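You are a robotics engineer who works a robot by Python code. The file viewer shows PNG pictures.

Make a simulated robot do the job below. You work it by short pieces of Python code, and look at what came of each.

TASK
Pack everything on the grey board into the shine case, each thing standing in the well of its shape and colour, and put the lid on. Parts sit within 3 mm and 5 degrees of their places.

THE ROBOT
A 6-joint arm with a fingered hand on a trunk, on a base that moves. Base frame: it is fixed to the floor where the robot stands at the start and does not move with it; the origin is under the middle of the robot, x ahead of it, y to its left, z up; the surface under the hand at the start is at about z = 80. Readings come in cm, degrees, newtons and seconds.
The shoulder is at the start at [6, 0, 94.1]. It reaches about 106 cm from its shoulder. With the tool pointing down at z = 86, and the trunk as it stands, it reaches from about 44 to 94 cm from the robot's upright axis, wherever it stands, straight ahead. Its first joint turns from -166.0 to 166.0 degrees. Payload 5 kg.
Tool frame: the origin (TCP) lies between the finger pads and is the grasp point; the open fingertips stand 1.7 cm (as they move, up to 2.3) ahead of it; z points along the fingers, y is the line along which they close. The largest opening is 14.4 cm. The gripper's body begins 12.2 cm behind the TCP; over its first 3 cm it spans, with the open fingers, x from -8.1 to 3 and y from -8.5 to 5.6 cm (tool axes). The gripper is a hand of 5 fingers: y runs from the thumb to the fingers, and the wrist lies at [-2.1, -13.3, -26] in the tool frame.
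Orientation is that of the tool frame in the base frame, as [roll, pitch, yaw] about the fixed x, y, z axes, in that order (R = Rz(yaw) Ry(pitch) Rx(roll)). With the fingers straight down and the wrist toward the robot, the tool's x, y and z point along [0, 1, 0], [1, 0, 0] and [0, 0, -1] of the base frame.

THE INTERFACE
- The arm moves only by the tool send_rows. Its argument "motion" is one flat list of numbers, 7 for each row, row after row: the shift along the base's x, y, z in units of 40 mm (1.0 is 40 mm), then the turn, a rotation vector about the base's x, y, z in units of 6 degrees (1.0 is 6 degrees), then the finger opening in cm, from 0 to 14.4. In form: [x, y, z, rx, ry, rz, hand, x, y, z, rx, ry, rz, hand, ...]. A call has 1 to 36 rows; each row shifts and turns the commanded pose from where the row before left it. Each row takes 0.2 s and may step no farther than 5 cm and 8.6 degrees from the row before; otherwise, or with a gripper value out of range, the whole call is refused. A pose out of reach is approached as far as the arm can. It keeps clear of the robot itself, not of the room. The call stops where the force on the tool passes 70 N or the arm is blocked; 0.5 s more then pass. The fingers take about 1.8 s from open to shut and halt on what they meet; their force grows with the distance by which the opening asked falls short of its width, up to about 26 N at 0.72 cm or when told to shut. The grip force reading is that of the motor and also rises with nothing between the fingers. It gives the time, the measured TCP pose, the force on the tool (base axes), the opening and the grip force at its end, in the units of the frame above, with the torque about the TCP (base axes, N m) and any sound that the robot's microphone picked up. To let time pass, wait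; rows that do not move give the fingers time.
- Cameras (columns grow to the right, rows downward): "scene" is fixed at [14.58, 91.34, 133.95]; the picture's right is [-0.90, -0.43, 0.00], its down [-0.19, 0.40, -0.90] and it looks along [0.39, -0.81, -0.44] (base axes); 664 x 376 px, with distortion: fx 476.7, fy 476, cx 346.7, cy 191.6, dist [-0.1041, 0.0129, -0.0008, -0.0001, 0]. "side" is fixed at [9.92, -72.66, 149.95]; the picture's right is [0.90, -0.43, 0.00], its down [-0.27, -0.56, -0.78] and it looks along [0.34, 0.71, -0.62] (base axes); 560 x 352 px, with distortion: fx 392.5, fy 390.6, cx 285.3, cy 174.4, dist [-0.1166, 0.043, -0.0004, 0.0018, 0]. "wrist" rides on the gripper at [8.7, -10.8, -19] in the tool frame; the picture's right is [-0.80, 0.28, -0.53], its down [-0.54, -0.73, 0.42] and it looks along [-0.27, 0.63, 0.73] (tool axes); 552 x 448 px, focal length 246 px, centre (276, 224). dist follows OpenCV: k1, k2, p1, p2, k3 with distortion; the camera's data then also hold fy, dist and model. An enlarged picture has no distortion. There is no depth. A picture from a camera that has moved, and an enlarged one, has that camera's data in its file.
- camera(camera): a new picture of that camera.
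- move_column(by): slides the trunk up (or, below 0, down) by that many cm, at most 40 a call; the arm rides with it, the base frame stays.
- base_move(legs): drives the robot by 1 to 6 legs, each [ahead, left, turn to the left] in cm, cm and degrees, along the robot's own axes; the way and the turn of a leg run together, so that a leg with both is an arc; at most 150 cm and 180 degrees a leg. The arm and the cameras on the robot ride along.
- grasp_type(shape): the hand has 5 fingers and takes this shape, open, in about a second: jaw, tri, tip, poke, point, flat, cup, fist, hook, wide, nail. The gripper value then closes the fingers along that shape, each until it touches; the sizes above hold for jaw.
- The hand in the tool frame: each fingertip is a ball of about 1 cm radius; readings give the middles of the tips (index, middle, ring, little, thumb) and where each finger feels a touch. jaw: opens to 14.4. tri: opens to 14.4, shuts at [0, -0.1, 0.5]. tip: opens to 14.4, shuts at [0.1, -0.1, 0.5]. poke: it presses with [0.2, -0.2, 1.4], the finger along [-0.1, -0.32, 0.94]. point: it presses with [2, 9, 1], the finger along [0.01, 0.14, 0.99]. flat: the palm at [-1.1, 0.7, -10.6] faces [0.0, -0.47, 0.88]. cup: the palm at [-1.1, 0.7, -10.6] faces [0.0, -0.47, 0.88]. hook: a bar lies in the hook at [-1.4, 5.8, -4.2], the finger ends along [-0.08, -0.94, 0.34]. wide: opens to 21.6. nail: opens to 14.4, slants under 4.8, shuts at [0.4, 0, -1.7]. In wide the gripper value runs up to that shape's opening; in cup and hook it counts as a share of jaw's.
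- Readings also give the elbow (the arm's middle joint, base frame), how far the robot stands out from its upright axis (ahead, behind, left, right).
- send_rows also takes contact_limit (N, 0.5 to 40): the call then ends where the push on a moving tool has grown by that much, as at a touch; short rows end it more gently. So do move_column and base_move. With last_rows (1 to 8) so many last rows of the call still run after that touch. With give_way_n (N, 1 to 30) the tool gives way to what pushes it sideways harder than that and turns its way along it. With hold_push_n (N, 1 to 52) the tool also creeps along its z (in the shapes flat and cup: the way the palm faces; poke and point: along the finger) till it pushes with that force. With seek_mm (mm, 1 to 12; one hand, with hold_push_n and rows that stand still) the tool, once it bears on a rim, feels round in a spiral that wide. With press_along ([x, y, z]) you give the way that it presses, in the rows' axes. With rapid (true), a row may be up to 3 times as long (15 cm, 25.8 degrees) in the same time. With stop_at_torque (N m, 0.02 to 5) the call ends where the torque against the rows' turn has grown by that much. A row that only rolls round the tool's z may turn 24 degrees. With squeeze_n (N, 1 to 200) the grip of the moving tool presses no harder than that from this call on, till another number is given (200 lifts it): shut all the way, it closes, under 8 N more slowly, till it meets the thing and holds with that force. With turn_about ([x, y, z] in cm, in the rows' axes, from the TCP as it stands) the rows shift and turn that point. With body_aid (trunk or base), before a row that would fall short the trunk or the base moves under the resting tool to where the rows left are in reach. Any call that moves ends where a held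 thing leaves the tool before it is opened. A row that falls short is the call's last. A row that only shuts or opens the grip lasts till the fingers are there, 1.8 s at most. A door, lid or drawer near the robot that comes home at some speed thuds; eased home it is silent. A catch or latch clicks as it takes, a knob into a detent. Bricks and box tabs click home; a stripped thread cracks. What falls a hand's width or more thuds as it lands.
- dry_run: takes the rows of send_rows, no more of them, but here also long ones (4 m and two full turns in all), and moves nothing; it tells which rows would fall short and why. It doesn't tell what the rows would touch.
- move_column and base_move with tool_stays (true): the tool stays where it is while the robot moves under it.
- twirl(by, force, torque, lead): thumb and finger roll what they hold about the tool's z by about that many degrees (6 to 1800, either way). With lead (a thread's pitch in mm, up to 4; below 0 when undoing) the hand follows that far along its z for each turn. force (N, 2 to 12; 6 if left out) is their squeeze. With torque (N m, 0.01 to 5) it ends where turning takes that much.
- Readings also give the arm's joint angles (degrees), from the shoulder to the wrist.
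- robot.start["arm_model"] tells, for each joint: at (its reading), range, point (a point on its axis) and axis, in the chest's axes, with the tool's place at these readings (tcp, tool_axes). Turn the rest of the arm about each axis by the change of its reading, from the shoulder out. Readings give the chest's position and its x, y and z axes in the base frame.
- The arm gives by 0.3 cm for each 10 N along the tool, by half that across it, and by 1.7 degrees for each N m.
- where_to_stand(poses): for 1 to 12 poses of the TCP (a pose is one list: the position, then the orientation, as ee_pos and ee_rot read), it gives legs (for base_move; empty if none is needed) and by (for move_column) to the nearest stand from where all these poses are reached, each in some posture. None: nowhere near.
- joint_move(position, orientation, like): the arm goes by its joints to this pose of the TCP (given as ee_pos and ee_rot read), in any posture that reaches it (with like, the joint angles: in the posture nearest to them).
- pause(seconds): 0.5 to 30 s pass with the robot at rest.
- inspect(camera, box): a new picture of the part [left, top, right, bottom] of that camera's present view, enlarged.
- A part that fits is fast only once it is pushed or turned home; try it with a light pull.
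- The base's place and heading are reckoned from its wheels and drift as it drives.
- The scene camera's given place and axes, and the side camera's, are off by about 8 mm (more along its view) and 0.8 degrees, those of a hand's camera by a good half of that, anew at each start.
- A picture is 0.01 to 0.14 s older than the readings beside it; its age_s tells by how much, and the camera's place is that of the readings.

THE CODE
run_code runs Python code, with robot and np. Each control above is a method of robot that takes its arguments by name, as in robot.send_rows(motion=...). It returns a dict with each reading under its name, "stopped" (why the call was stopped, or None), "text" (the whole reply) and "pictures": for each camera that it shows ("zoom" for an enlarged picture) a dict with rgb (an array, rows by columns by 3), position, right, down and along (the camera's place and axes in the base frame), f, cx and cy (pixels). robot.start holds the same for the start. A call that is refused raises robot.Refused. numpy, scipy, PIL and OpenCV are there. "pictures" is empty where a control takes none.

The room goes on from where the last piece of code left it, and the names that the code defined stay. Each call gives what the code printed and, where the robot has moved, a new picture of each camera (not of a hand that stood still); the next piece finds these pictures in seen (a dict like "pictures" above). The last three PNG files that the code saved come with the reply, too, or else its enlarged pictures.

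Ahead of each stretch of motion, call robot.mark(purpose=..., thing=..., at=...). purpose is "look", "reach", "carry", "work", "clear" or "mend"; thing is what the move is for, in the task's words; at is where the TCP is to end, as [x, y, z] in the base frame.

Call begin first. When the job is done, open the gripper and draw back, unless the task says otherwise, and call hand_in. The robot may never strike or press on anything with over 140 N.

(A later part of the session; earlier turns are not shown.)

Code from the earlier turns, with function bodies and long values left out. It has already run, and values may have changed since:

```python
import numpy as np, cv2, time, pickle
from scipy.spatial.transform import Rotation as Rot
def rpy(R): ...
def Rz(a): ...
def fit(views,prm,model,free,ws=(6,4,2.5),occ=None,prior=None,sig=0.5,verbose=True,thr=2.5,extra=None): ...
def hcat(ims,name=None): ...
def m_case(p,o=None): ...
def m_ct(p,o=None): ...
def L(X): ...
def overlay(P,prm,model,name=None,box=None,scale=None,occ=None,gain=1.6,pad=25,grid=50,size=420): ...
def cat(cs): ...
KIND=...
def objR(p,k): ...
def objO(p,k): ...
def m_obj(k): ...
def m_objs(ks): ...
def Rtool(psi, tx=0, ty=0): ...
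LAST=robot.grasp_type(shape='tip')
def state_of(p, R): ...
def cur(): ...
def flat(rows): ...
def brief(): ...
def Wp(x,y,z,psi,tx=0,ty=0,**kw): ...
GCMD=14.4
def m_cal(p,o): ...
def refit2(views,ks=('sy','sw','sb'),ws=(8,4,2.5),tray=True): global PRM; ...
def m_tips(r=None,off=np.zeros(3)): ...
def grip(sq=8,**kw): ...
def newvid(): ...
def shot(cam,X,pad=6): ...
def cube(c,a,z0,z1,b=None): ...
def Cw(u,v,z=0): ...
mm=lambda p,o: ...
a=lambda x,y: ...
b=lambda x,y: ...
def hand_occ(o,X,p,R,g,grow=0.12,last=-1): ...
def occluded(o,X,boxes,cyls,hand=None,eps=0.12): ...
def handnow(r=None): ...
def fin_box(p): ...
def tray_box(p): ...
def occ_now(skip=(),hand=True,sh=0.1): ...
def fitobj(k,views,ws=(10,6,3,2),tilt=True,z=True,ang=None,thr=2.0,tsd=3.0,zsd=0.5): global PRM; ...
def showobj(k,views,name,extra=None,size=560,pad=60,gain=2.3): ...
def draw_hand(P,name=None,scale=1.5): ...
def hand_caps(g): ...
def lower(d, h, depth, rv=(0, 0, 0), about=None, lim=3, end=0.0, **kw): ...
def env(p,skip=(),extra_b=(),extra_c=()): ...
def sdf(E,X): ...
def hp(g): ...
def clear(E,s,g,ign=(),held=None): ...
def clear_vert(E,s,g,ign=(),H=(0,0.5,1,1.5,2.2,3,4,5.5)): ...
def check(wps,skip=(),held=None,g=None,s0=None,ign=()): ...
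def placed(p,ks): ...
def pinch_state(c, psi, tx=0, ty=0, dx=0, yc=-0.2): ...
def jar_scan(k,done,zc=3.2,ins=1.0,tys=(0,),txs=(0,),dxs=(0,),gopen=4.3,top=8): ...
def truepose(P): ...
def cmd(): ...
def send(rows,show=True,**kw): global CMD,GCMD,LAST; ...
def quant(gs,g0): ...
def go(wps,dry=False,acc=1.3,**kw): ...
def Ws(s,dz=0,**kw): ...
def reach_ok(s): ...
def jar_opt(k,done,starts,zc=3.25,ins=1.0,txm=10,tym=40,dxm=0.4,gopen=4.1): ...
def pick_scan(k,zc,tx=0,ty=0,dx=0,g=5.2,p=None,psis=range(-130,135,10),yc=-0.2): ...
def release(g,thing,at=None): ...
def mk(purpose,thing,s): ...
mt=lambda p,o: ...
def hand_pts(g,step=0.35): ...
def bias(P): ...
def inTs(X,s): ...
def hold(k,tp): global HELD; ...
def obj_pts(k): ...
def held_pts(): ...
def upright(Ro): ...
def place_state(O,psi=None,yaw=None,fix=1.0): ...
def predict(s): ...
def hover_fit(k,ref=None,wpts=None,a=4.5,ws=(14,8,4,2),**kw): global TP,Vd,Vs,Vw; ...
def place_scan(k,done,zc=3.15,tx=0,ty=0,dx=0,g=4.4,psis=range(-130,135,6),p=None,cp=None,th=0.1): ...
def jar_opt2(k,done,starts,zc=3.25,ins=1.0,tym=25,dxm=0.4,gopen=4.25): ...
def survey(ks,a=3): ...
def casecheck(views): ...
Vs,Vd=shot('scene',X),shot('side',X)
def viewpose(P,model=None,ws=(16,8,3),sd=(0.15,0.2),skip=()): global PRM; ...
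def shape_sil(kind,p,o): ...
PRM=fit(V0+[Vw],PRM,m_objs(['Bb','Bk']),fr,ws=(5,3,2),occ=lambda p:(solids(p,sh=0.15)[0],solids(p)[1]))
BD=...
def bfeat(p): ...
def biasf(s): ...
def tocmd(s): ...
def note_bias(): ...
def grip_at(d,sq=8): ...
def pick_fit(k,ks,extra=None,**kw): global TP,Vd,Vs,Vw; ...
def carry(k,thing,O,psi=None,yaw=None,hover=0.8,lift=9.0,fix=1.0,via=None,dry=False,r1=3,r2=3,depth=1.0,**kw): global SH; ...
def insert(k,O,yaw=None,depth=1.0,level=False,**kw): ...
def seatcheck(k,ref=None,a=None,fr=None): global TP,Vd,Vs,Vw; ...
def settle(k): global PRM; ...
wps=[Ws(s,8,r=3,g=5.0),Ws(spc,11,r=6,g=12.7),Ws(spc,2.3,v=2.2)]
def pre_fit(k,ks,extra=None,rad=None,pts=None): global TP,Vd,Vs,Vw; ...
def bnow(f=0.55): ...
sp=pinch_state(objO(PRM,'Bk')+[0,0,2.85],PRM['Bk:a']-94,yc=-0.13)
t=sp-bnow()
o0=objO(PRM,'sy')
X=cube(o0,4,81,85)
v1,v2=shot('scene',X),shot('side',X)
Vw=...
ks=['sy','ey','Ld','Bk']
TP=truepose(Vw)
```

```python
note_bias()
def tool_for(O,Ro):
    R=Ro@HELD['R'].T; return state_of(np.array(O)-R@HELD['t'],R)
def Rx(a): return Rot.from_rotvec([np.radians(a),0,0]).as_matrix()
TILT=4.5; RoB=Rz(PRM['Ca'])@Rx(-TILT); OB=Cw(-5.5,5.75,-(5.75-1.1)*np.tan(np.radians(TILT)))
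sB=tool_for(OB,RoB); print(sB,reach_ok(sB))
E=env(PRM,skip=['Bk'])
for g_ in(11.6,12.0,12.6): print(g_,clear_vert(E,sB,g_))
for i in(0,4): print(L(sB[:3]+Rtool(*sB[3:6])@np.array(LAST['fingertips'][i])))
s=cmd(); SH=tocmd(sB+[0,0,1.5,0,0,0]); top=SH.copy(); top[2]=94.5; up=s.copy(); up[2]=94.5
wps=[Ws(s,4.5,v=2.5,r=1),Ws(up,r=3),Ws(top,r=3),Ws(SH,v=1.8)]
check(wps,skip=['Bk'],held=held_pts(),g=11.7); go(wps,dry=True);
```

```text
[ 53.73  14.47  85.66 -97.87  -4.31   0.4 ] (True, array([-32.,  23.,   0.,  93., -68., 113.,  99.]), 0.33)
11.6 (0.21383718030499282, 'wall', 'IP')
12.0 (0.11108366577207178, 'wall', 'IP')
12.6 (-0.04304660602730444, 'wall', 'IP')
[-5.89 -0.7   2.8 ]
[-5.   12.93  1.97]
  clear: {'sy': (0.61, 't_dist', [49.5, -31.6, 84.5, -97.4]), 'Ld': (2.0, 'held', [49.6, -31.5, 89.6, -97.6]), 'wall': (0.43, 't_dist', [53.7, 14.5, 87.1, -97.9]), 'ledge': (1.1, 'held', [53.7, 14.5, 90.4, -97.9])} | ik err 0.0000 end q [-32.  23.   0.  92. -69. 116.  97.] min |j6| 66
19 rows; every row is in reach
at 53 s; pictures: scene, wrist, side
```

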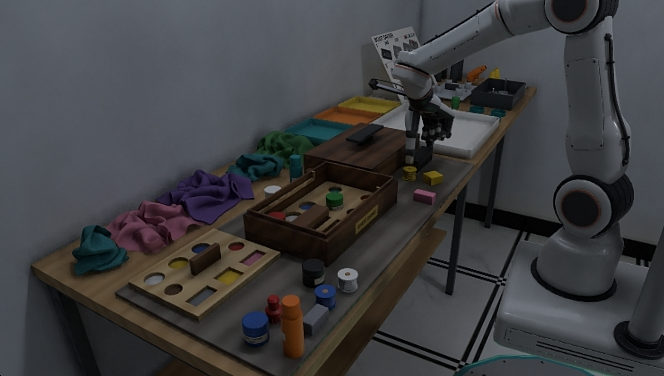

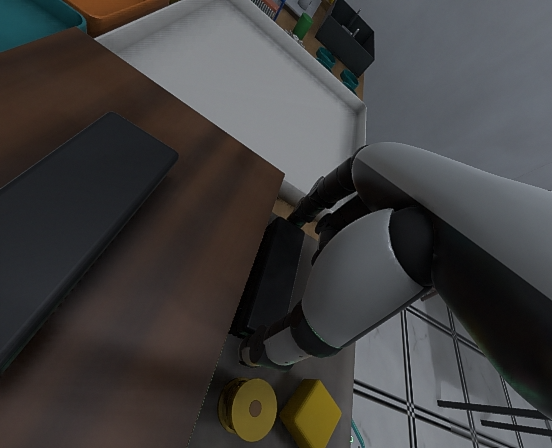

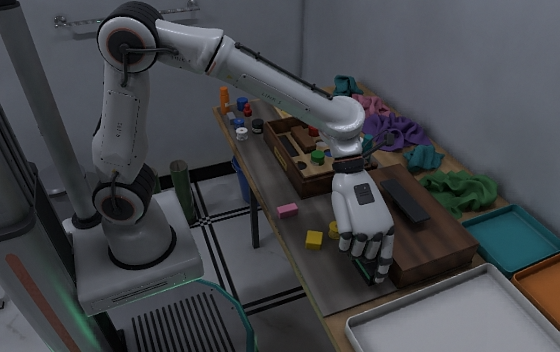

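```python
TILT=4.8; VC=5.1; RoB=Rz(PRM['Ca'])@Rx(-TILT); OB=Cw(-5.5,VC,-(VC-1.1)*np.tan(np.radians(TILT)))
sB=tool_for(OB,RoB); print([clear_vert(E,sB,g_) for g_ in(11.6,12.6)])
s=cmd(); SH=tocmd(sB+[0,0,1.4,0,0,0]); top=SH.copy(); top[2]=94.5; up=s.copy(); up[2]=94.5
wps=[Ws(up,r=3,v=3),Ws(top,r=3),Ws(SH,v=1.8)]
check(wps,skip=['Bk'],held=held_pts(),g=11.7)
mk('carry','black brush',sB); go(wps)
def fitobj(k,views,ws=(10,6,3,2),tilt=True,z=True,ang=None,thr=2.0,tsd=3.0,zsd=0.5,t0=None):
    global PRM
    ang=(KIND[k] in('eraser','sponge','brush','lid')) if ang is None else ang
    fr=[k+':x',k+':y']+([k+':z'] if z else [])+([k+':a'] if ang else [])+([k+':tx',k+':ty'] if tilt else [])
    if z: PRM.setdefault(k+':z',PRM['zb'])
    for q in fr: PRM.setdefault(q,0.)
    pr={k+':tx':(PRM.get(k+':tx',0),tsd),k+':ty':(PRM.get(k+':ty',0),tsd)}
    if z: pr[k+':z']=(PRM[k+':z'],zsd)
    PRM=fit(views,PRM,m_obj(k),fr,ws=ws,occ=occ_now(skip=[k]),prior=pr,thr=thr)
    print('  ',{q:(round(PRM[q],3),round(float(PRM['_sd'][q]),3)) for q in fr})
hover_fit('Bk',m_ct,a=7,ws=(7,4,3,2),tsd=1.0,zsd=0.1); note_bias()
print('tilt in case frame',np.degrees(Rot.from_matrix(Rz(PRM['Ca']).T@objR(PRM,'Bk')).as_rotvec()))
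```

```text
[(0.8359035460919066, 'wall', 'IP'), (0.5790641908334375, 'wall', 'IP')]
  clear: {'sy': (0.61, 't_dist', [49.5, -31.6, 84.5, -97.4]), 'Ld': (2.03, 'held', [49.6, -31.5, 90.1, -97.5]), 'wall': (1.66, 'held', [53.7, 13.8, 91.7, -97.9]), 'ledge': (1.06, 'held', [53.7, 13.8, 87.0, -97.9])} | ik err 0.0000 end q [-32.  22.   0.  92. -69. 115.  97.] min |j6| 66
ee_pos: [53.73, 13.76, 87.17] | wrist_force: [0.4, 0.3, -0.6] | ft_torque: [0.02, -0.02, 0.04] | opening: 11.83 | gripper_force: 9.9 | touch: [[-0.02, 5.95, 0.35], -, -, -, [0.1, -6.05, 0.33]] | joints allow a turn about the tool's z of: [110.0, -100.0] | tips [0.01, 6.73, 0.68] [0.06, -6.95, 0.48] | q [-31.6, 21.7, 0.0, 92.9, -69.4, 115.1, 97.3] | chest z 94.08
  rows 20 cmd [ 53.69  13.83  87.05 -97.87  -4.61   0.42] read-cmd [ 0.04 -0.07  0.12 -0.08  0.08  0.12]
fit: [('v18', 276, 0.17)]
  view corr [0.045, -0.088, 0.042, -0.035, 0.09, 0.045]
  true [ 53.77  13.69  87.15 -97.91  -4.58   0.45] true-cmd [ 0.08 -0.14  0.1  -0.03  0.03  0.04]
fit: [('v18', 39, 0.44), ('scene', 17, 0.51), ('side', 26, 0.08)]
   {'Bk:x': (53.714, 0.016), 'Bk:y': (13.38, 0.007), 'Bk:z': (83.84, 0.005), 'Bk:a': (-4.394, 0.037), 'Bk:tx': (-4.534, 0.068), 'Bk:ty': (2.11, 0.317)}
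  vs predicted [-0.02  0.    0.03] case frame [-5.42  4.96  1.15]
tilt in case frame [-4.68  1.76 -0.03]
at 59 s; pictures: scene, wrist, side, a.png
```

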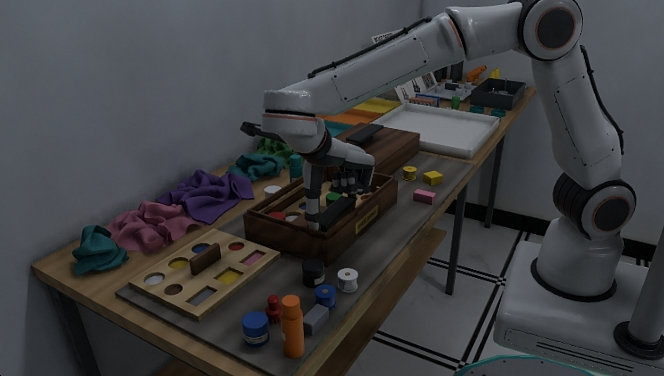

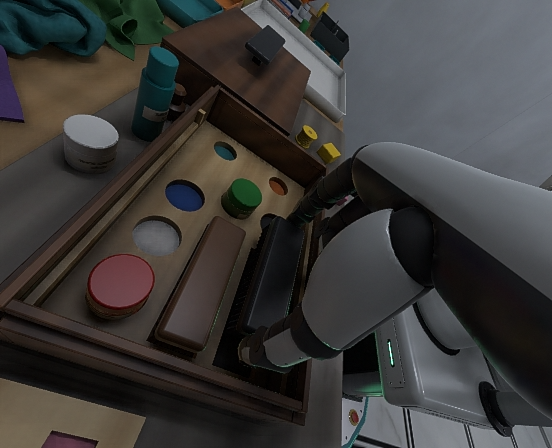

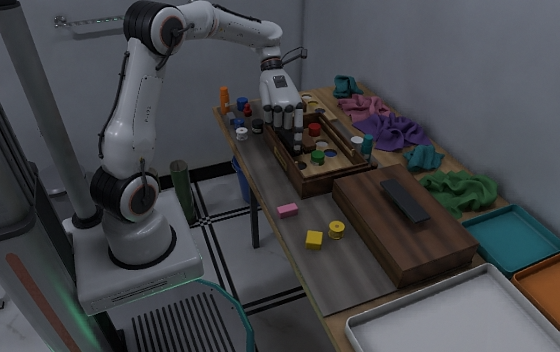

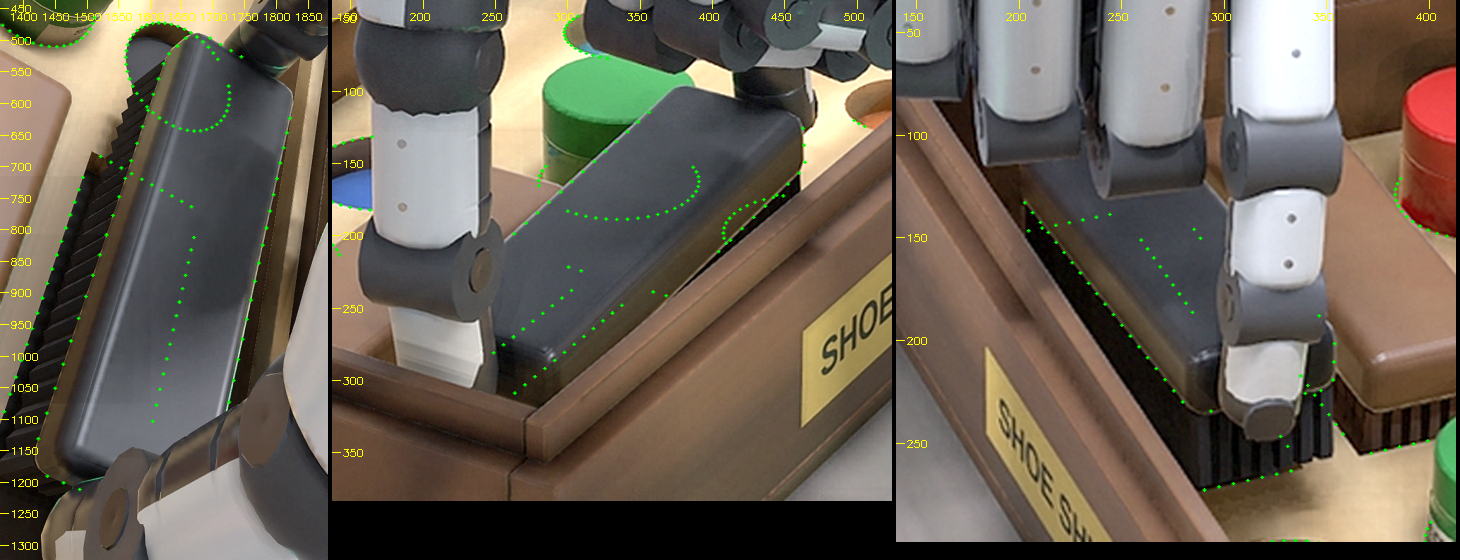

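```python
d=Rz(PRM['Ca'])@np.array([-0.045,0.0,0])
lower(d[:2],0.66,0.80)
PRM['Bk:z']-=1.46; PRM['Bk:x']-=0.07
c=objO(PRM,'Bk'); X=cube(c,7,c[2],c[2]+4)
Vs=shot('scene',X); Vd=shot('side',X); Vw=shot('wrist',np.vstack([m_case(PRM)[0],X])); viewpose(Vw,m_case); TP=truepose(Vw); print('  true-cmd',(TP-cmd()).round(2))
fitobj('Bk',[Vw,Vs,Vd],ws=(7,4,3,2),tsd=1.0,zsd=0.1); print(L(objO(PRM,'Bk')),np.degrees(Rot.from_matrix(Rz(PRM['Ca']).T@objR(PRM,'Bk')).as_rotvec())); showobj('Bk',[Vw,Vs,Vd],'a.png',gain=3.2,size=640)
```

```text
ee_pos: [53.69, 13.73, 85.64] | wrist_force: [0.7, 0.0, -0.2] | ft_torque: [-0.02, 0.02, -0.01] | opening: 11.83 | gripper_force: 10.2 | touch: [[0.0, 5.92, 0.37], -, -, -, [0.07, -6.01, 0.32]] | joints allow a turn about the tool's z of: [100.0, -100.0] | tips [0.01, 6.73, 0.68] [0.06, -6.95, 0.48] | q [-31.7, 22.5, 0.0, 93.9, -68.2, 112.9, 99.5] | chest z 94.07
  moved [-0.04 -0.03 -1.53 -0.02 -0.02 -0.02] foot at -0.87
fit: [('v19', 236, 0.17)]
  view corr [-0.015, -0.229, 0.046, -0.094, 0.045, 0.049]
  true-cmd [ 0.03 -0.08  0.07 -0.06 -0.04  0.07]
fit: [('v19', 46, 0.1), ('scene', 14, 0.49), ('side', 5, 0.62)]
   {'Bk:x': (53.595, 0.017), 'Bk:y': (13.432, 0.008), 'Bk:z': (82.378, 0.006), 'Bk:a': (-4.422, 0.047), 'Bk:tx': (-4.607, 0.105), 'Bk:ty': (2.978, 0.388)}
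[-5.55  5.   -0.32] [-4.82  2.62 -0.06]
at 61 s; pictures: scene, wrist, side, a.png
```

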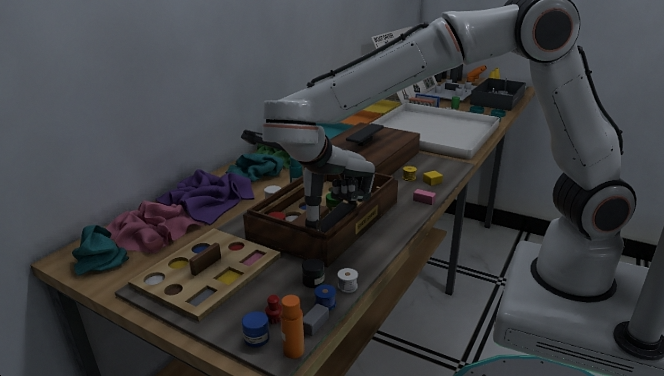

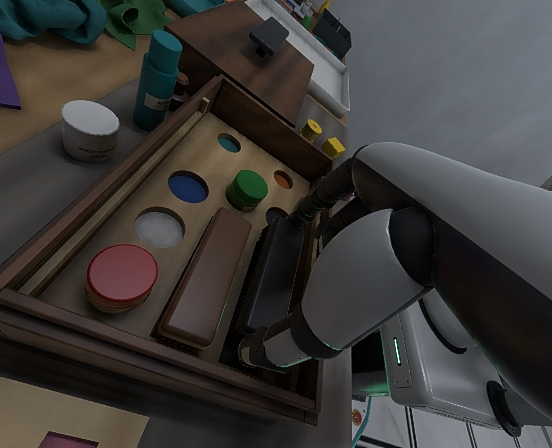

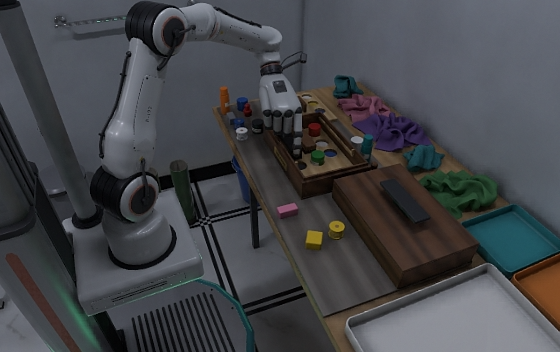

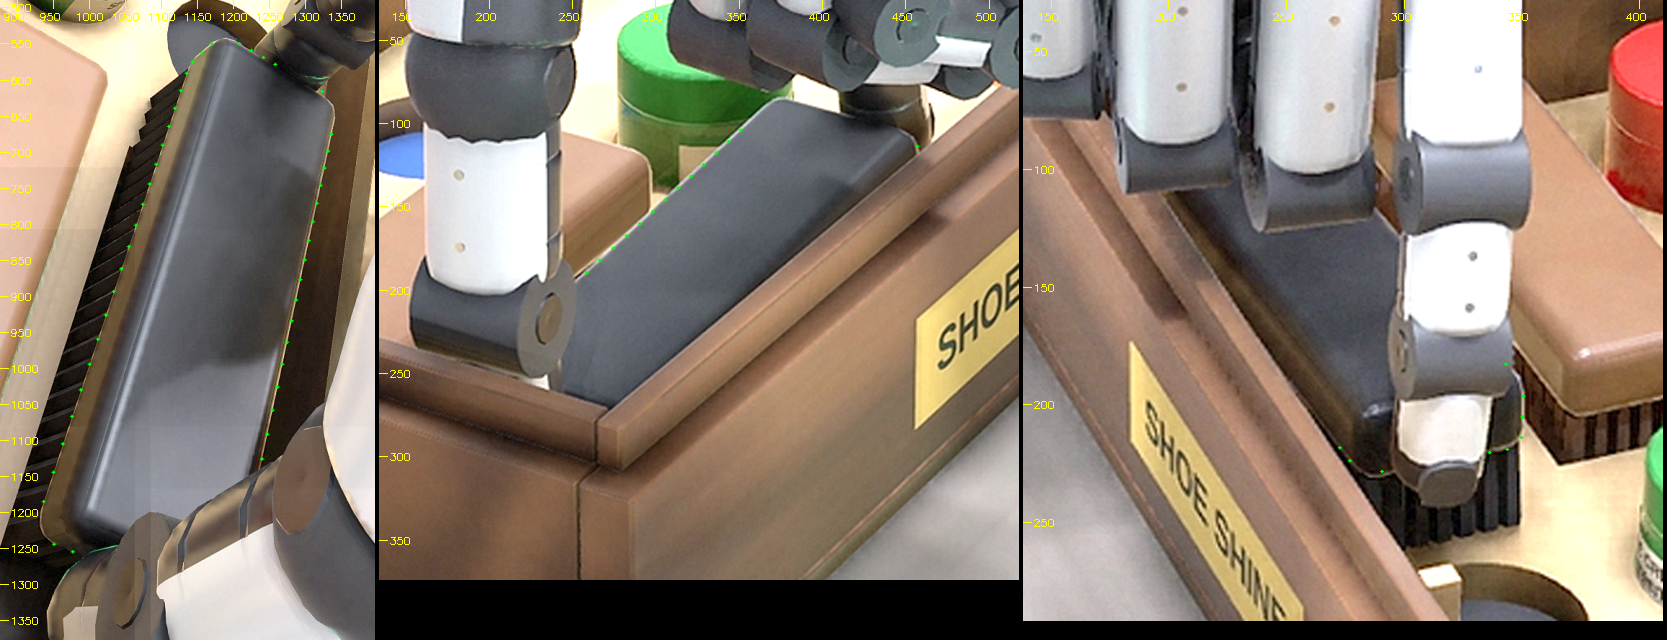

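```python
release(12.7,'black brush',at=cmd()[:3]); brief()
c=objO(PRM,'Bk'); X=cube(c,7,c[2],c[2]+4)
Vs=shot('scene',X); Vd=shot('side',X); Vw=shot('wrist',np.vstack([m_case(PRM)[0],X])); viewpose(Vw,m_case); TP=truepose(Vw); print('  true-cmd',(TP-cmd()).round(2))
fitobj('Bk',[Vw,Vs,Vd],ws=(10,6,3,2),tsd=1.0,zsd=0.1); print(L(objO(PRM,'Bk')),np.degrees(Rot.from_matrix(Rz(PRM['Ca']).T@objR(PRM,'Bk')).as_rotvec())); showobj('Bk',[Vw,Vs,Vd],'a.png',gain=3.2,size=640)
it=np.array(LAST['fingertips'][0]); tt=np.array(LAST['fingertips'][4]); Rn=Rtool(*TP[3:6])
print('index',L(TP[:3]+Rn@it),'thumb',L(TP[:3]+Rn@tt))
def st_index(u,v,z,ang):
    R=Rz(PRM['Ca'])@Rx(ang)@Rz(-PRM['Ca'])@Rn; return state_of(Cw(u,v,z)-R@it,R)
E=env(PRM,skip=['Bk'])
for args in [(-5.8,-2.0,2.7,8),(-5.5,-2.0,2.1,24),(-5.5,0.55,2.1,24)]:
    s_=st_index(*args); print(s_.round(1),clear(E,s_,12.7),L(s_[:3]+Rtool(*s_[3:6])@tt),reach_ok(s_))
```

```text
ee_pos: [53.69, 13.72, 85.66] | wrist_force: [0.3, 0.1, -0.3] | mean force: [0.03, -0.19, -0.07] | ft_torque: [0.0, -0.01, 0.0] | opening: 12.79 | gripper_force: 0.1 | joints allow a turn about the tool's z of: [100.0, -100.0] | tips [0.01, 7.29, 0.61] [0.04, -7.49, 0.43] | q [-31.7, 22.4, 0.0, 93.9, -68.2, 112.9, 99.5] | chest z 94.08
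fit: [('v20', 227, 0.18)]
  view corr [-0.008, -0.232, 0.042, -0.085, 0.045, 0.052]
  true-cmd [ 0.03 -0.09  0.09 -0.06 -0.02  0.08]
fit: [('v20', 48, 0.24), ('scene', 10, 0.34), ('side', 4, 1.23)]
   {'Bk:x': (53.633, 0.015), 'Bk:y': (13.429, 0.007), 'Bk:z': (82.33, 0.006), 'Bk:a': (-4.817, 0.048), 'Bk:tx': (-5.038, 0.098), 'Bk:ty': (2.259, 0.337)}
[-5.51  5.   -0.36] [-5.2   1.85 -0.46]
index [-5.93 -1.98  2.97] thumb [-4.98 12.73  1.95]
[ 53.8  13.6  86.4 -97.9   3.4  -0. ] (0.6903025015077904, 'wall', 't_dist') [-4.85 12.71  3.74] (True, array([-28.,  18.,   0.,  96., -60., 106.,  99.]), 0.35)
[ 54.1  13.1  87.8 -98.   19.3  -1. ] (1.3115567785286886, 'plate', 'i_dist') [-4.55 11.86  7.16] (True, array([-20.,  11.,   0., 101., -44.,  94.,  94.]), 0.37)
[ 54.3  15.6  87.8 -98.   19.3  -1. ] (1.0777527940801779, 'wall', 't_dist') [-4.55 14.41  7.16] (True, array([-23.,  12.,   0.,  99., -44.,  95.,  96.]), 0.36)
at 62 s; pictures: scene, wrist, side, a.png
```

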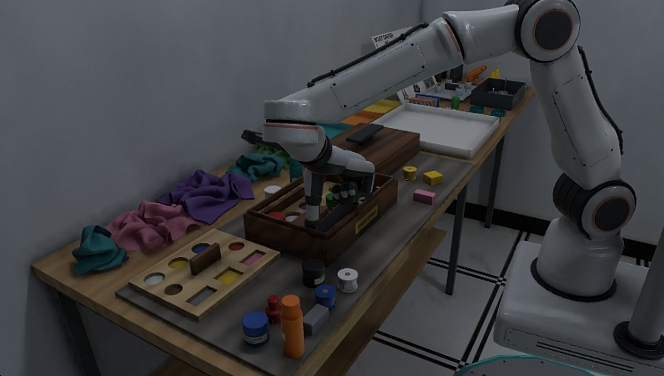

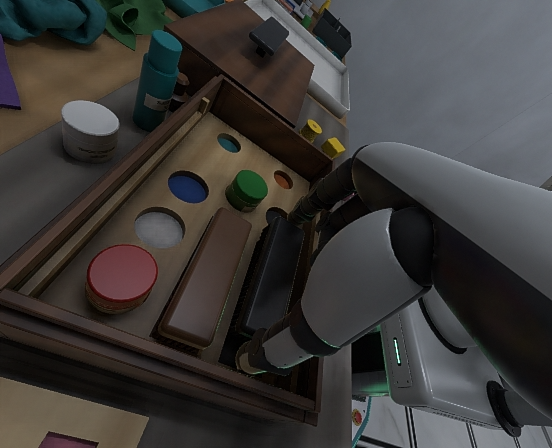

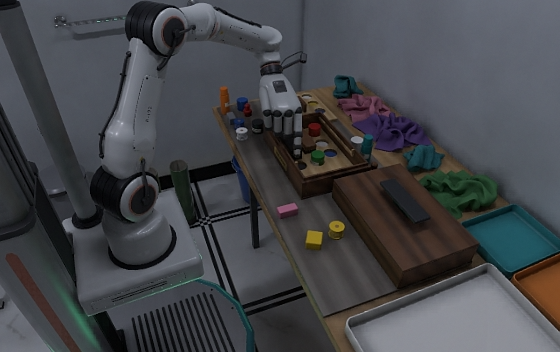

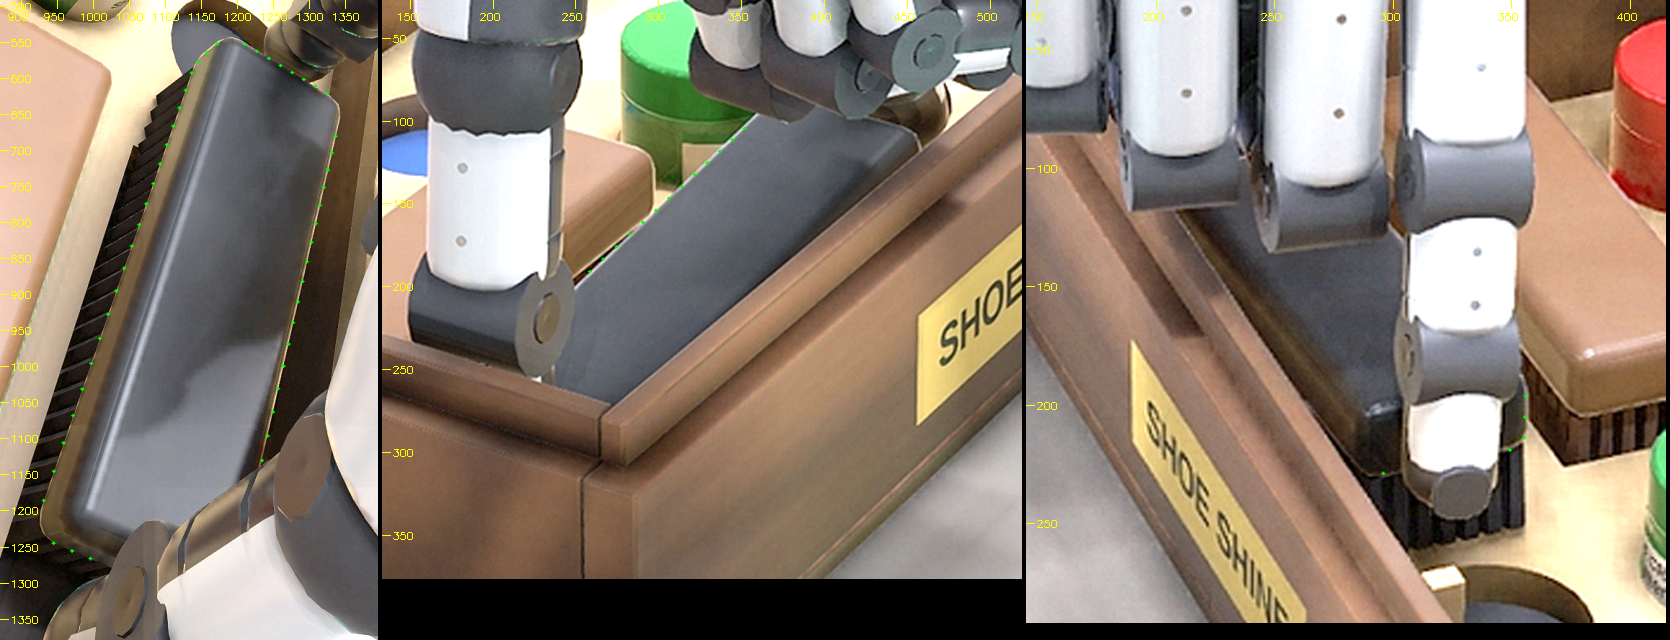

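```python
b_=bnow(0.6)
w1,w2,w3,w4=[st_index(*a_)-b_ for a_ in [(-5.8,-2.05,2.8,10),(-5.5,-2.0,2.1,24),(-5.5,-0.1,2.1,24),(-5.5,0.53,2.1,24)]]
wps=[Ws(w1,r=1.0,v=2.5),Ws(w2,r=0.3,v=2.5),Ws(w3,v=0.5,r=0.1),Ws(w4,v=0.2)]
check(wps,skip=['Bk'])
mk('work','black brush',w4); go(wps,contact_limit=3)
X=cube(Cw(-5.5,7),7,82,87); Vs=shot('scene',X); Vd=shot('side',X); Vw=shot('wrist',np.vstack([m_case(PRM)[0],X])); viewpose(Vw,m_case); TP=truepose(Vw); print('  true-cmd',(TP-cmd()).round(2)); print('index',L(TP[:3]+Rtool(*TP[3:6])@np.array(LAST['fingertips'][0])))
PRM=placed(PRM,['Bk']); PRM['Bk:tx']=PRM['Bk:ty']=0.
showobj('Bk',[Vw,Vs,Vd],'a.png',gain=3.2,size=640)
```

```text
clear: {'wall': (0.67, 't_dist', [53.7, 13.7, 86.0, -98.0]), 'plate': (1.24, 'i_dist', [54.1, 14.3, 87.7, -98.0])} | ik err 0.0000 end q [-23.  12.   0.  99. -44.  95.  96.] min |j6| 94
ee_pos: [54.26, 15.62, 87.74] | wrist_force: [-0.5, 0.1, -0.1] | ft_torque: [0.0, 0.0, -0.03] | opening: 12.85 | gripper_force: 0.0 | touch: [[-0.01, 6.42, 0.82], -, -, -, -] | joints allow a turn about the tool's z of: [120.0, -80.0] | tips [-0.05, 7.41, 0.63] [0.04, -7.49, 0.43] | q [-22.8, 12.2, 0.0, 98.9, -43.8, 95.0, 96.0] | chest z 94.08
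  rows 13 cmd [ 54.23  15.64  87.71 -97.97  19.32  -1.01] read-cmd [ 0.03 -0.02  0.03  0.04 -0.21  0.18]
fit: [('v21', 239, 0.23)]
  view corr [-0.024, 0.01, -0.031, -0.0, 0.2, 0.066]
  true-cmd [ 0.02  0.    0.05  0.07 -0.24 -0.02]
index [-5.56  0.47  2.05]
at 65 s; pictures: scene, wrist, side, a.png
```

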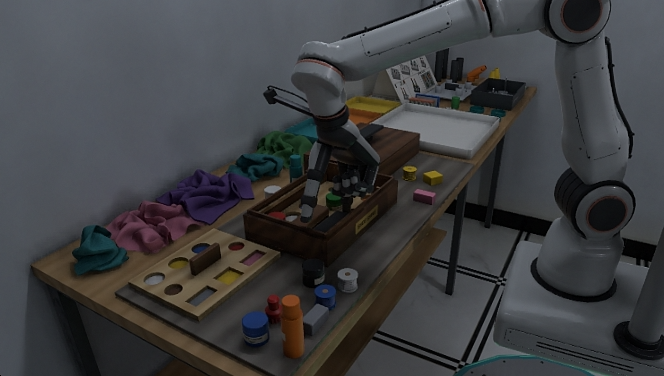

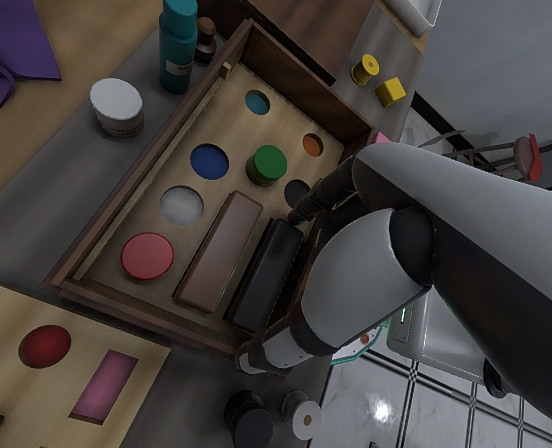

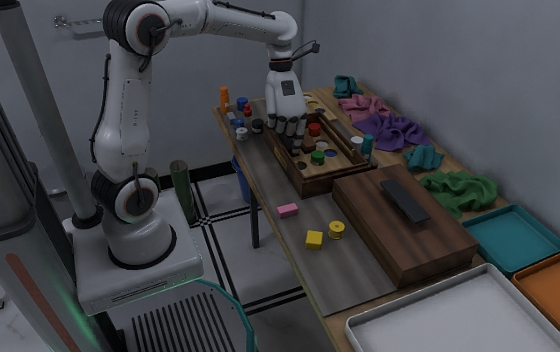

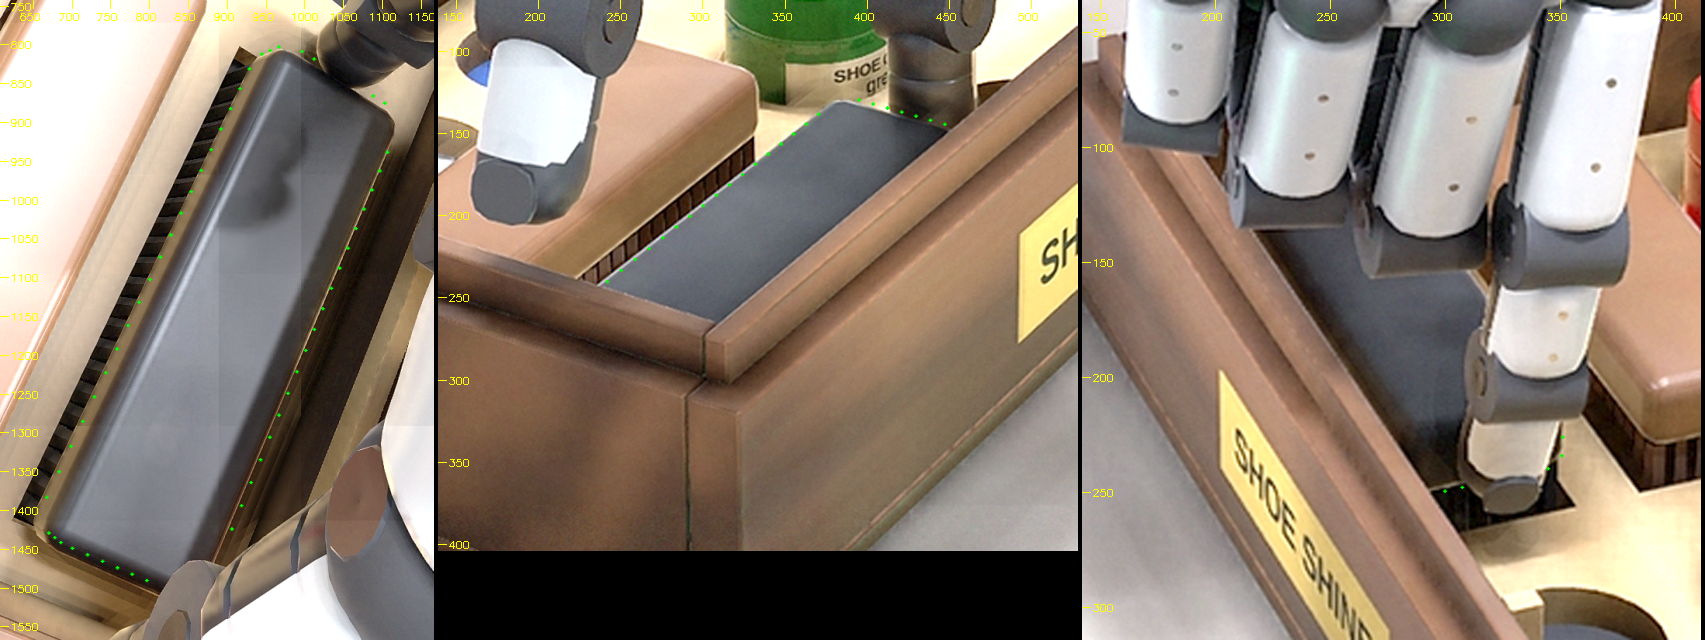

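```python
fitobj('Bk',[Vw,Vs,Vd],ws=(10,6,3,2),tsd=1.0,zsd=0.3); print(L(objO(PRM,'Bk')),np.degrees(Rot.from_matrix(Rz(PRM['Ca']).T@objR(PRM,'Bk')).as_rotvec())); PRM['Bk:tx']=PRM['Bk:ty']=0.; note_bias()
print('pick'); pick_scan('jk',3.15,g=5.2,yc=0.0,psis=range(-130,0,8))
print('place'); place_scan('jk',[],zc=3.15,psis=range(-118,-60,4))
```

```text
fit: [('v21', 54, 0.63), ('scene', 22, 0.49), ('side', 4, 1.5)]
   {'Bk:x': (53.852, 0.02), 'Bk:y': (15.786, 0.006), 'Bk:z': (81.73, 0.008), 'Bk:a': (-4.94, 0.049), 'Bk:tx': (0.495, 0.131), 'Bk:ty': (0.953, 0.49)}
[-5.47  7.37 -0.96] [ 0.42  0.99 -0.58]
pick
  jk -130 1.45 ('sw', 'i_dist') (True, array([-39.,  39.,   0.,  69., -61., 140., 115.]), 0.2)
  jk -122 1.11 ('wall', 'DIP') (True, array([-40.,  37.,   0.,  71., -62., 136., 111.]), 0.22)
  jk -114 0.46 ('wall', 'DIP') (True, array([-42.,  36.,   0.,  74., -63., 132., 108.]), 0.24)
  jk -50 0.16 ('sb', 't_dist') (True, array([-49.,  16.,   0., 103., -64.,  86.,  90.]), 0.38)
  jk -34 0.20 ('sb', 't_dist') (True, array([-48.,  10.,   0., 110., -63.,  72.,  84.]), 0.39)
  jk -26 0.46 ('sb', 't_dist') (True, array([-47.,   8.,   0., 114., -62.,  65.,  80.]), 0.38)
  jk -18 0.83 ('sb', 't_dist') (True, array([-46.,   5.,   0., 117., -61.,  58.,  76.]), 0.36)
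  jk -10 0.40 ('sw', 't_dist') (True, array([-44.,   3.,   0., 119., -58.,  51.,  70.]), 0.32)
place
  jk -110 0.19 ('Bk', 't_dist') (True, array([-20.,  17.,   0., 100., -62., 108., 103.]), 0.36)
  jk -106 0.14 ('Bk', 't_dist') (True, array([-21.,  16.,   0., 102., -62., 105., 102.]), 0.37)
  jk -102 0.10 ('Bk', 't_dist') (True, array([-21.,  15.,   0., 103., -62., 102., 100.]), 0.38)
  jk -86 0.12 ('Bk', 't_dist') (True, array([-22.,  10.,   0., 110., -63.,  91.,  95.]), 0.4)
  jk -82 0.16 ('Bk', 't_dist') (True, array([-22.,   8.,   0., 112., -63.,  88.,  94.]), 0.41)
  jk -78 0.22 ('Bk', 't_dist') (True, array([-22.,   7.,   0., 114., -63.,  85.,  92.]), 0.41)
  jk -74 0.23 ('wall', 'IP') (True, array([-22.,   6.,   0., 115., -63.,  82.,  91.]), 0.42)
at 65 s; pictures: none, as the robot has not moved
```

```python
def approach(k,sp,thing,lift=8,g=5.2,via=None,top=9,back=None,r1=3,r2=4,dry=False,skip=(),stop=0.0,v0=3.0,gl=None):
    s=cmd(); t=tocmd(sp); up=s+np.array([0,0,lift,0,0,0]); wps=[]
    if back is not None: wps.append(Ws(s+back,r=0.3,v=2)); up=up+back*[1,1,0,0,0,0]
    wps+=[Ws(up,r=r1,g=GCMD if gl is None else gl,v=v0)]+(via or [])+[Ws(t,top,r=r2,g=g)]
    wps+=[Ws(t,stop,v=2.0)] if stop else [Ws(t,2.5,v=3,r=1),Ws(t,v=1.1)]
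    check(wps,skip=[k]+list(skip))
    if dry: go(wps,dry=True); return
    mk('reach',thing,sp); go(wps)
sp=pinch_state(objO(PRM,'jk')+[0,0,3.2],-124,yc=0.0)
bk=np.r_[Rz(PRM['Ca'])@[0,-0.5,0.4],0,0,0]
approach('jk',sp,'black jar',lift=6.5,back=bk,top=9,skip=['Bk'],dry=True)
```

```text
clear: {'wall': (1.01, 't_dist', [54.3, 15.6, 87.7, -97.9]), 'ledge': (1.97, 'i_dist', [54.2, 15.1, 89.0, -98.0])} | ik err 0.0000 end q [-40.  38.   0.  71. -62. 137. 112.] min |j6| 95
12 rows; every row is in reach
at 65 s; pictures: scene, wrist, side
```

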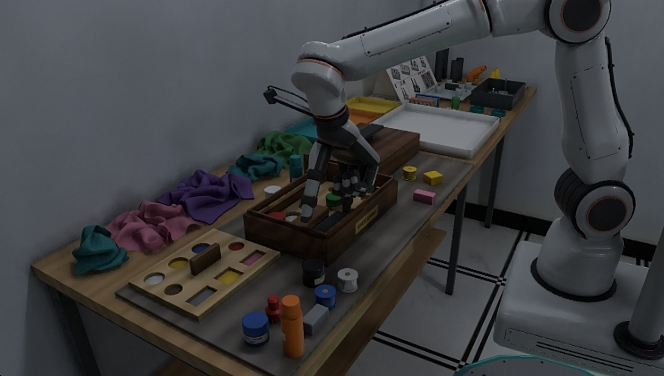

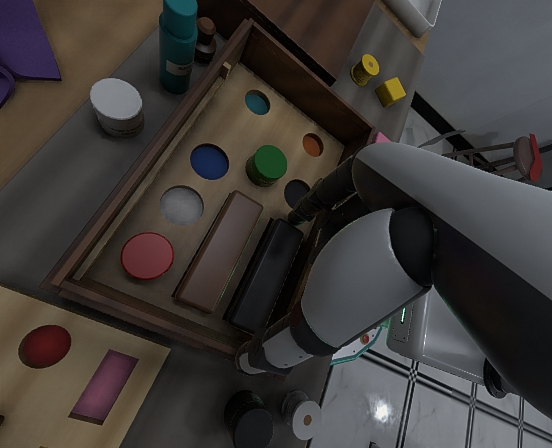

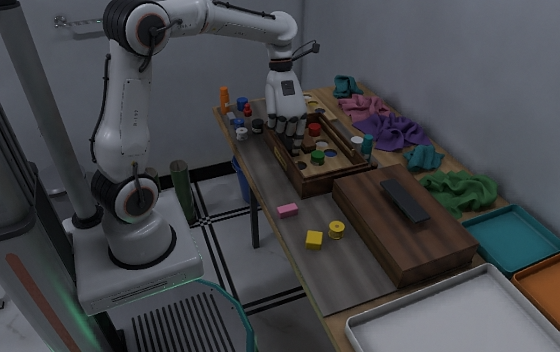

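```python
approach('jk',sp,'black jar',lift=6.5,back=bk,top=9,skip=['Bk'])
def grip_check(k,sp,ks,extra=None,pts=None):
    pre_fit(k,ks,extra,pts=pts); d=sp[:3]-TP[:3]; R=Rtool(sp[3]); print('  needed shift',d.round(2),'in tool',(d@R).round(2)); return d
d=grip_check('jk',sp,['sw','jk'],extra=m_case)
```

```text
clear: {'wall': (1.01, 't_dist', [54.3, 15.6, 87.7, -97.9]), 'ledge': (1.97, 'i_dist', [54.2, 15.1, 89.0, -98.0])} | ik err 0.0000 end q [-40.  38.   0.  71. -62. 137. 112.] min |j6| 95
ee_pos: [50.15, 29.33, 84.67] | wrist_force: [0.2, 0.1, -0.2] | ft_torque: [0.03, -0.04, 0.04] | opening: 5.17 | gripper_force: 0.0 | joints allow a turn about the tool's z of: [60.0, -140.0] | tips [-0.03, 3.66, 0.54] [0.03, -3.66, 0.27] | q [-39.9, 37.3, 0.0, 70.9, -62.2, 137.4, 112.0] | chest z 94.07
  rows 12 cmd [  50.1    29.46   84.69 -124.      0.     -0.  ] read-cmd [ 0.05 -0.13 -0.02 -0.11 -0.16  0.05]
fit: [('v22', 258, 0.24)]
  view corr [-0.18, -0.157, 0.001, -0.008, -0.021, -0.037]
  true-cmd [-0.1  -0.13  0.02 -0.15 -0.15  0.07] model [-0.06  0.01  0.06]
  needed shift [0.04 0.14 0.04] in tool [-0.04 -0.13 -0.04]
at 68 s; pictures: scene, wrist, side, a.png
```

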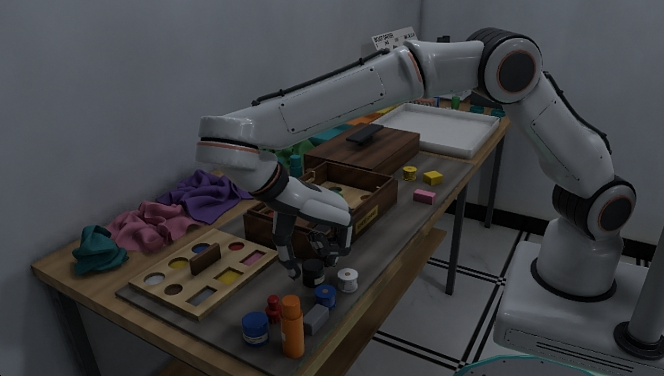

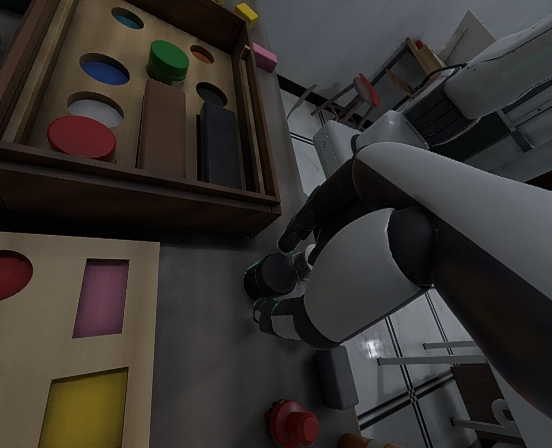

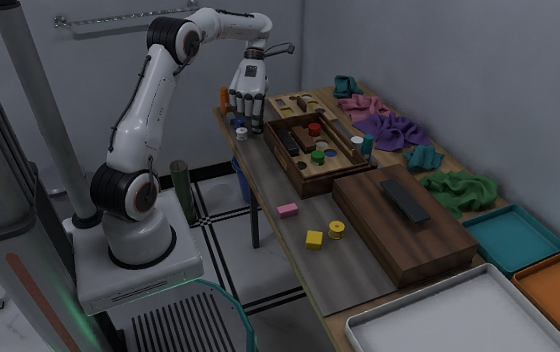

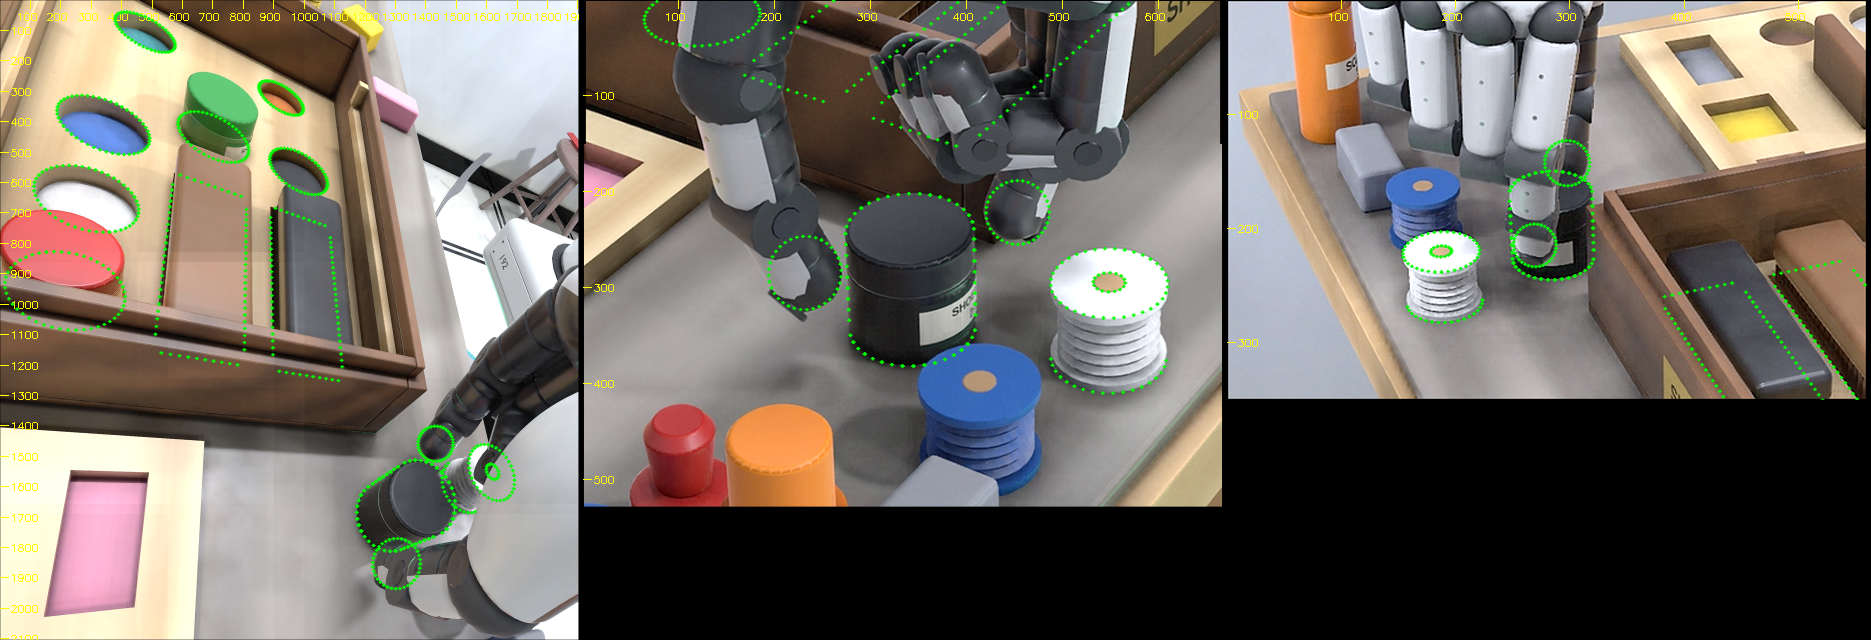

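```python
def close_on(d,sq=8,yc=0.08):
    s=cmd(); d=np.array(d)-yc*Rtool(*s[3:6])[:,1]
    if np.linalg.norm(d)<0.1: return grip(sq)
    send([[d[0]/4,d[1]/4,d[2]/4,0,0,0,GCMD-0.4],[0,0,0,0,0,0,0]],squeeze_n=sq)
def pick_fit(k,ks,extra=None,tilt=False,ws=(10,6,3,2),**kw):
    global Vw,Vs,Vd,TP
    c=objO(PRM,k); c0=c.copy(); a0=PRM.get(k+':a',0); rad=7 if KIND[k]=='brush' else 3.5; X=cube(c,rad,c[2],c[2]+PRM[KIND[k]+'.h']+0.5)
    ref=lambda p,o:cat(([m_objs(ks)(p,o)] if ks else [])+([extra(p,o)] if extra else []))
    pts=[cube(objO(PRM,q),2.5,objO(PRM,q)[2],objO(PRM,q)[2]+3) if q!='Ld' else cube(objO(PRM,'Ld'),3,87,91,8) for q in ks]+([extra(PRM,None)[0]] if extra else [])
    Vw=shot('wrist',np.vstack(pts+[X])); Vs=shot('scene',X); Vd=shot('side',X)
    viewpose(Vw,ref,skip=ks,ws=(22,12,6,3)); TP=truepose(Vw); print('  true-cmd',(TP-cmd()).round(2),'model',biasf(cmd())[:3])
    fitobj(k,[Vs,Vd],tilt=False,z=False,ws=(10,6)); fitobj(k,[Vw,Vs,Vd],tilt=tilt,z=False,ws=ws,**kw); print('  moved',objO(PRM,k)-c0,'yaw',round(PRM.get(k+':a',0)-a0,2)); hold(k,TP); print('  foot in tool',HELD['t'])
    showobj(k,[Vw,Vs,Vd],'b.png')
close_on(d); pick_fit('jk',['sw'],extra=m_case,tilt=True,tsd=1.0)
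```

```text
ee_pos: [50.16, 29.41, 84.72] | wrist_force: [0.6, -0.5, -0.5] | ft_torque: [0.02, -0.01, -0.01] | opening: 3.64 | gripper_force: 8.2 | touch: [[0.12, 1.9, 0.47], -, -, -, [-0.03, -2.0, 0.32]] | joints allow a turn about the tool's z of: [60.0, -140.0] | tips [0.12, 2.71, 0.5] [-0.01, -2.9, 0.38] | q [-40.0, 37.5, 0.0, 70.5, -62.3, 137.6, 111.8] | chest z 94.08
fit: [('v23', 220, 0.17)]
  view corr [-0.005, -0.201, -0.059, -0.064, 0.056, 0.009]
  true-cmd [-0.14 -0.15  0.02 -0.08 -0.05  0.05] model [-0.07 -0.02  0.05]
fit: [('scene', 41, 0.64), ('side', 26, 1.0)]
   {'jk:x': (50.101, 0.005), 'jk:y': (29.458, 0.006)}
fit: [('v23', 30, 0.45), ('scene', 32, 0.83), ('side', 19, 1.34)]
   {'jk:x': (50.051, 0.006), 'jk:y': (29.456, 0.007), 'jk:tx': (-0.672, 0.157), 'jk:ty': (0.594, 0.181)}
  moved [ 0.01 -0.01  0.  ] yaw 0
  foot in tool [0.03 0.04 3.65]
at 69 s; pictures: scene, wrist, side, b.png
```

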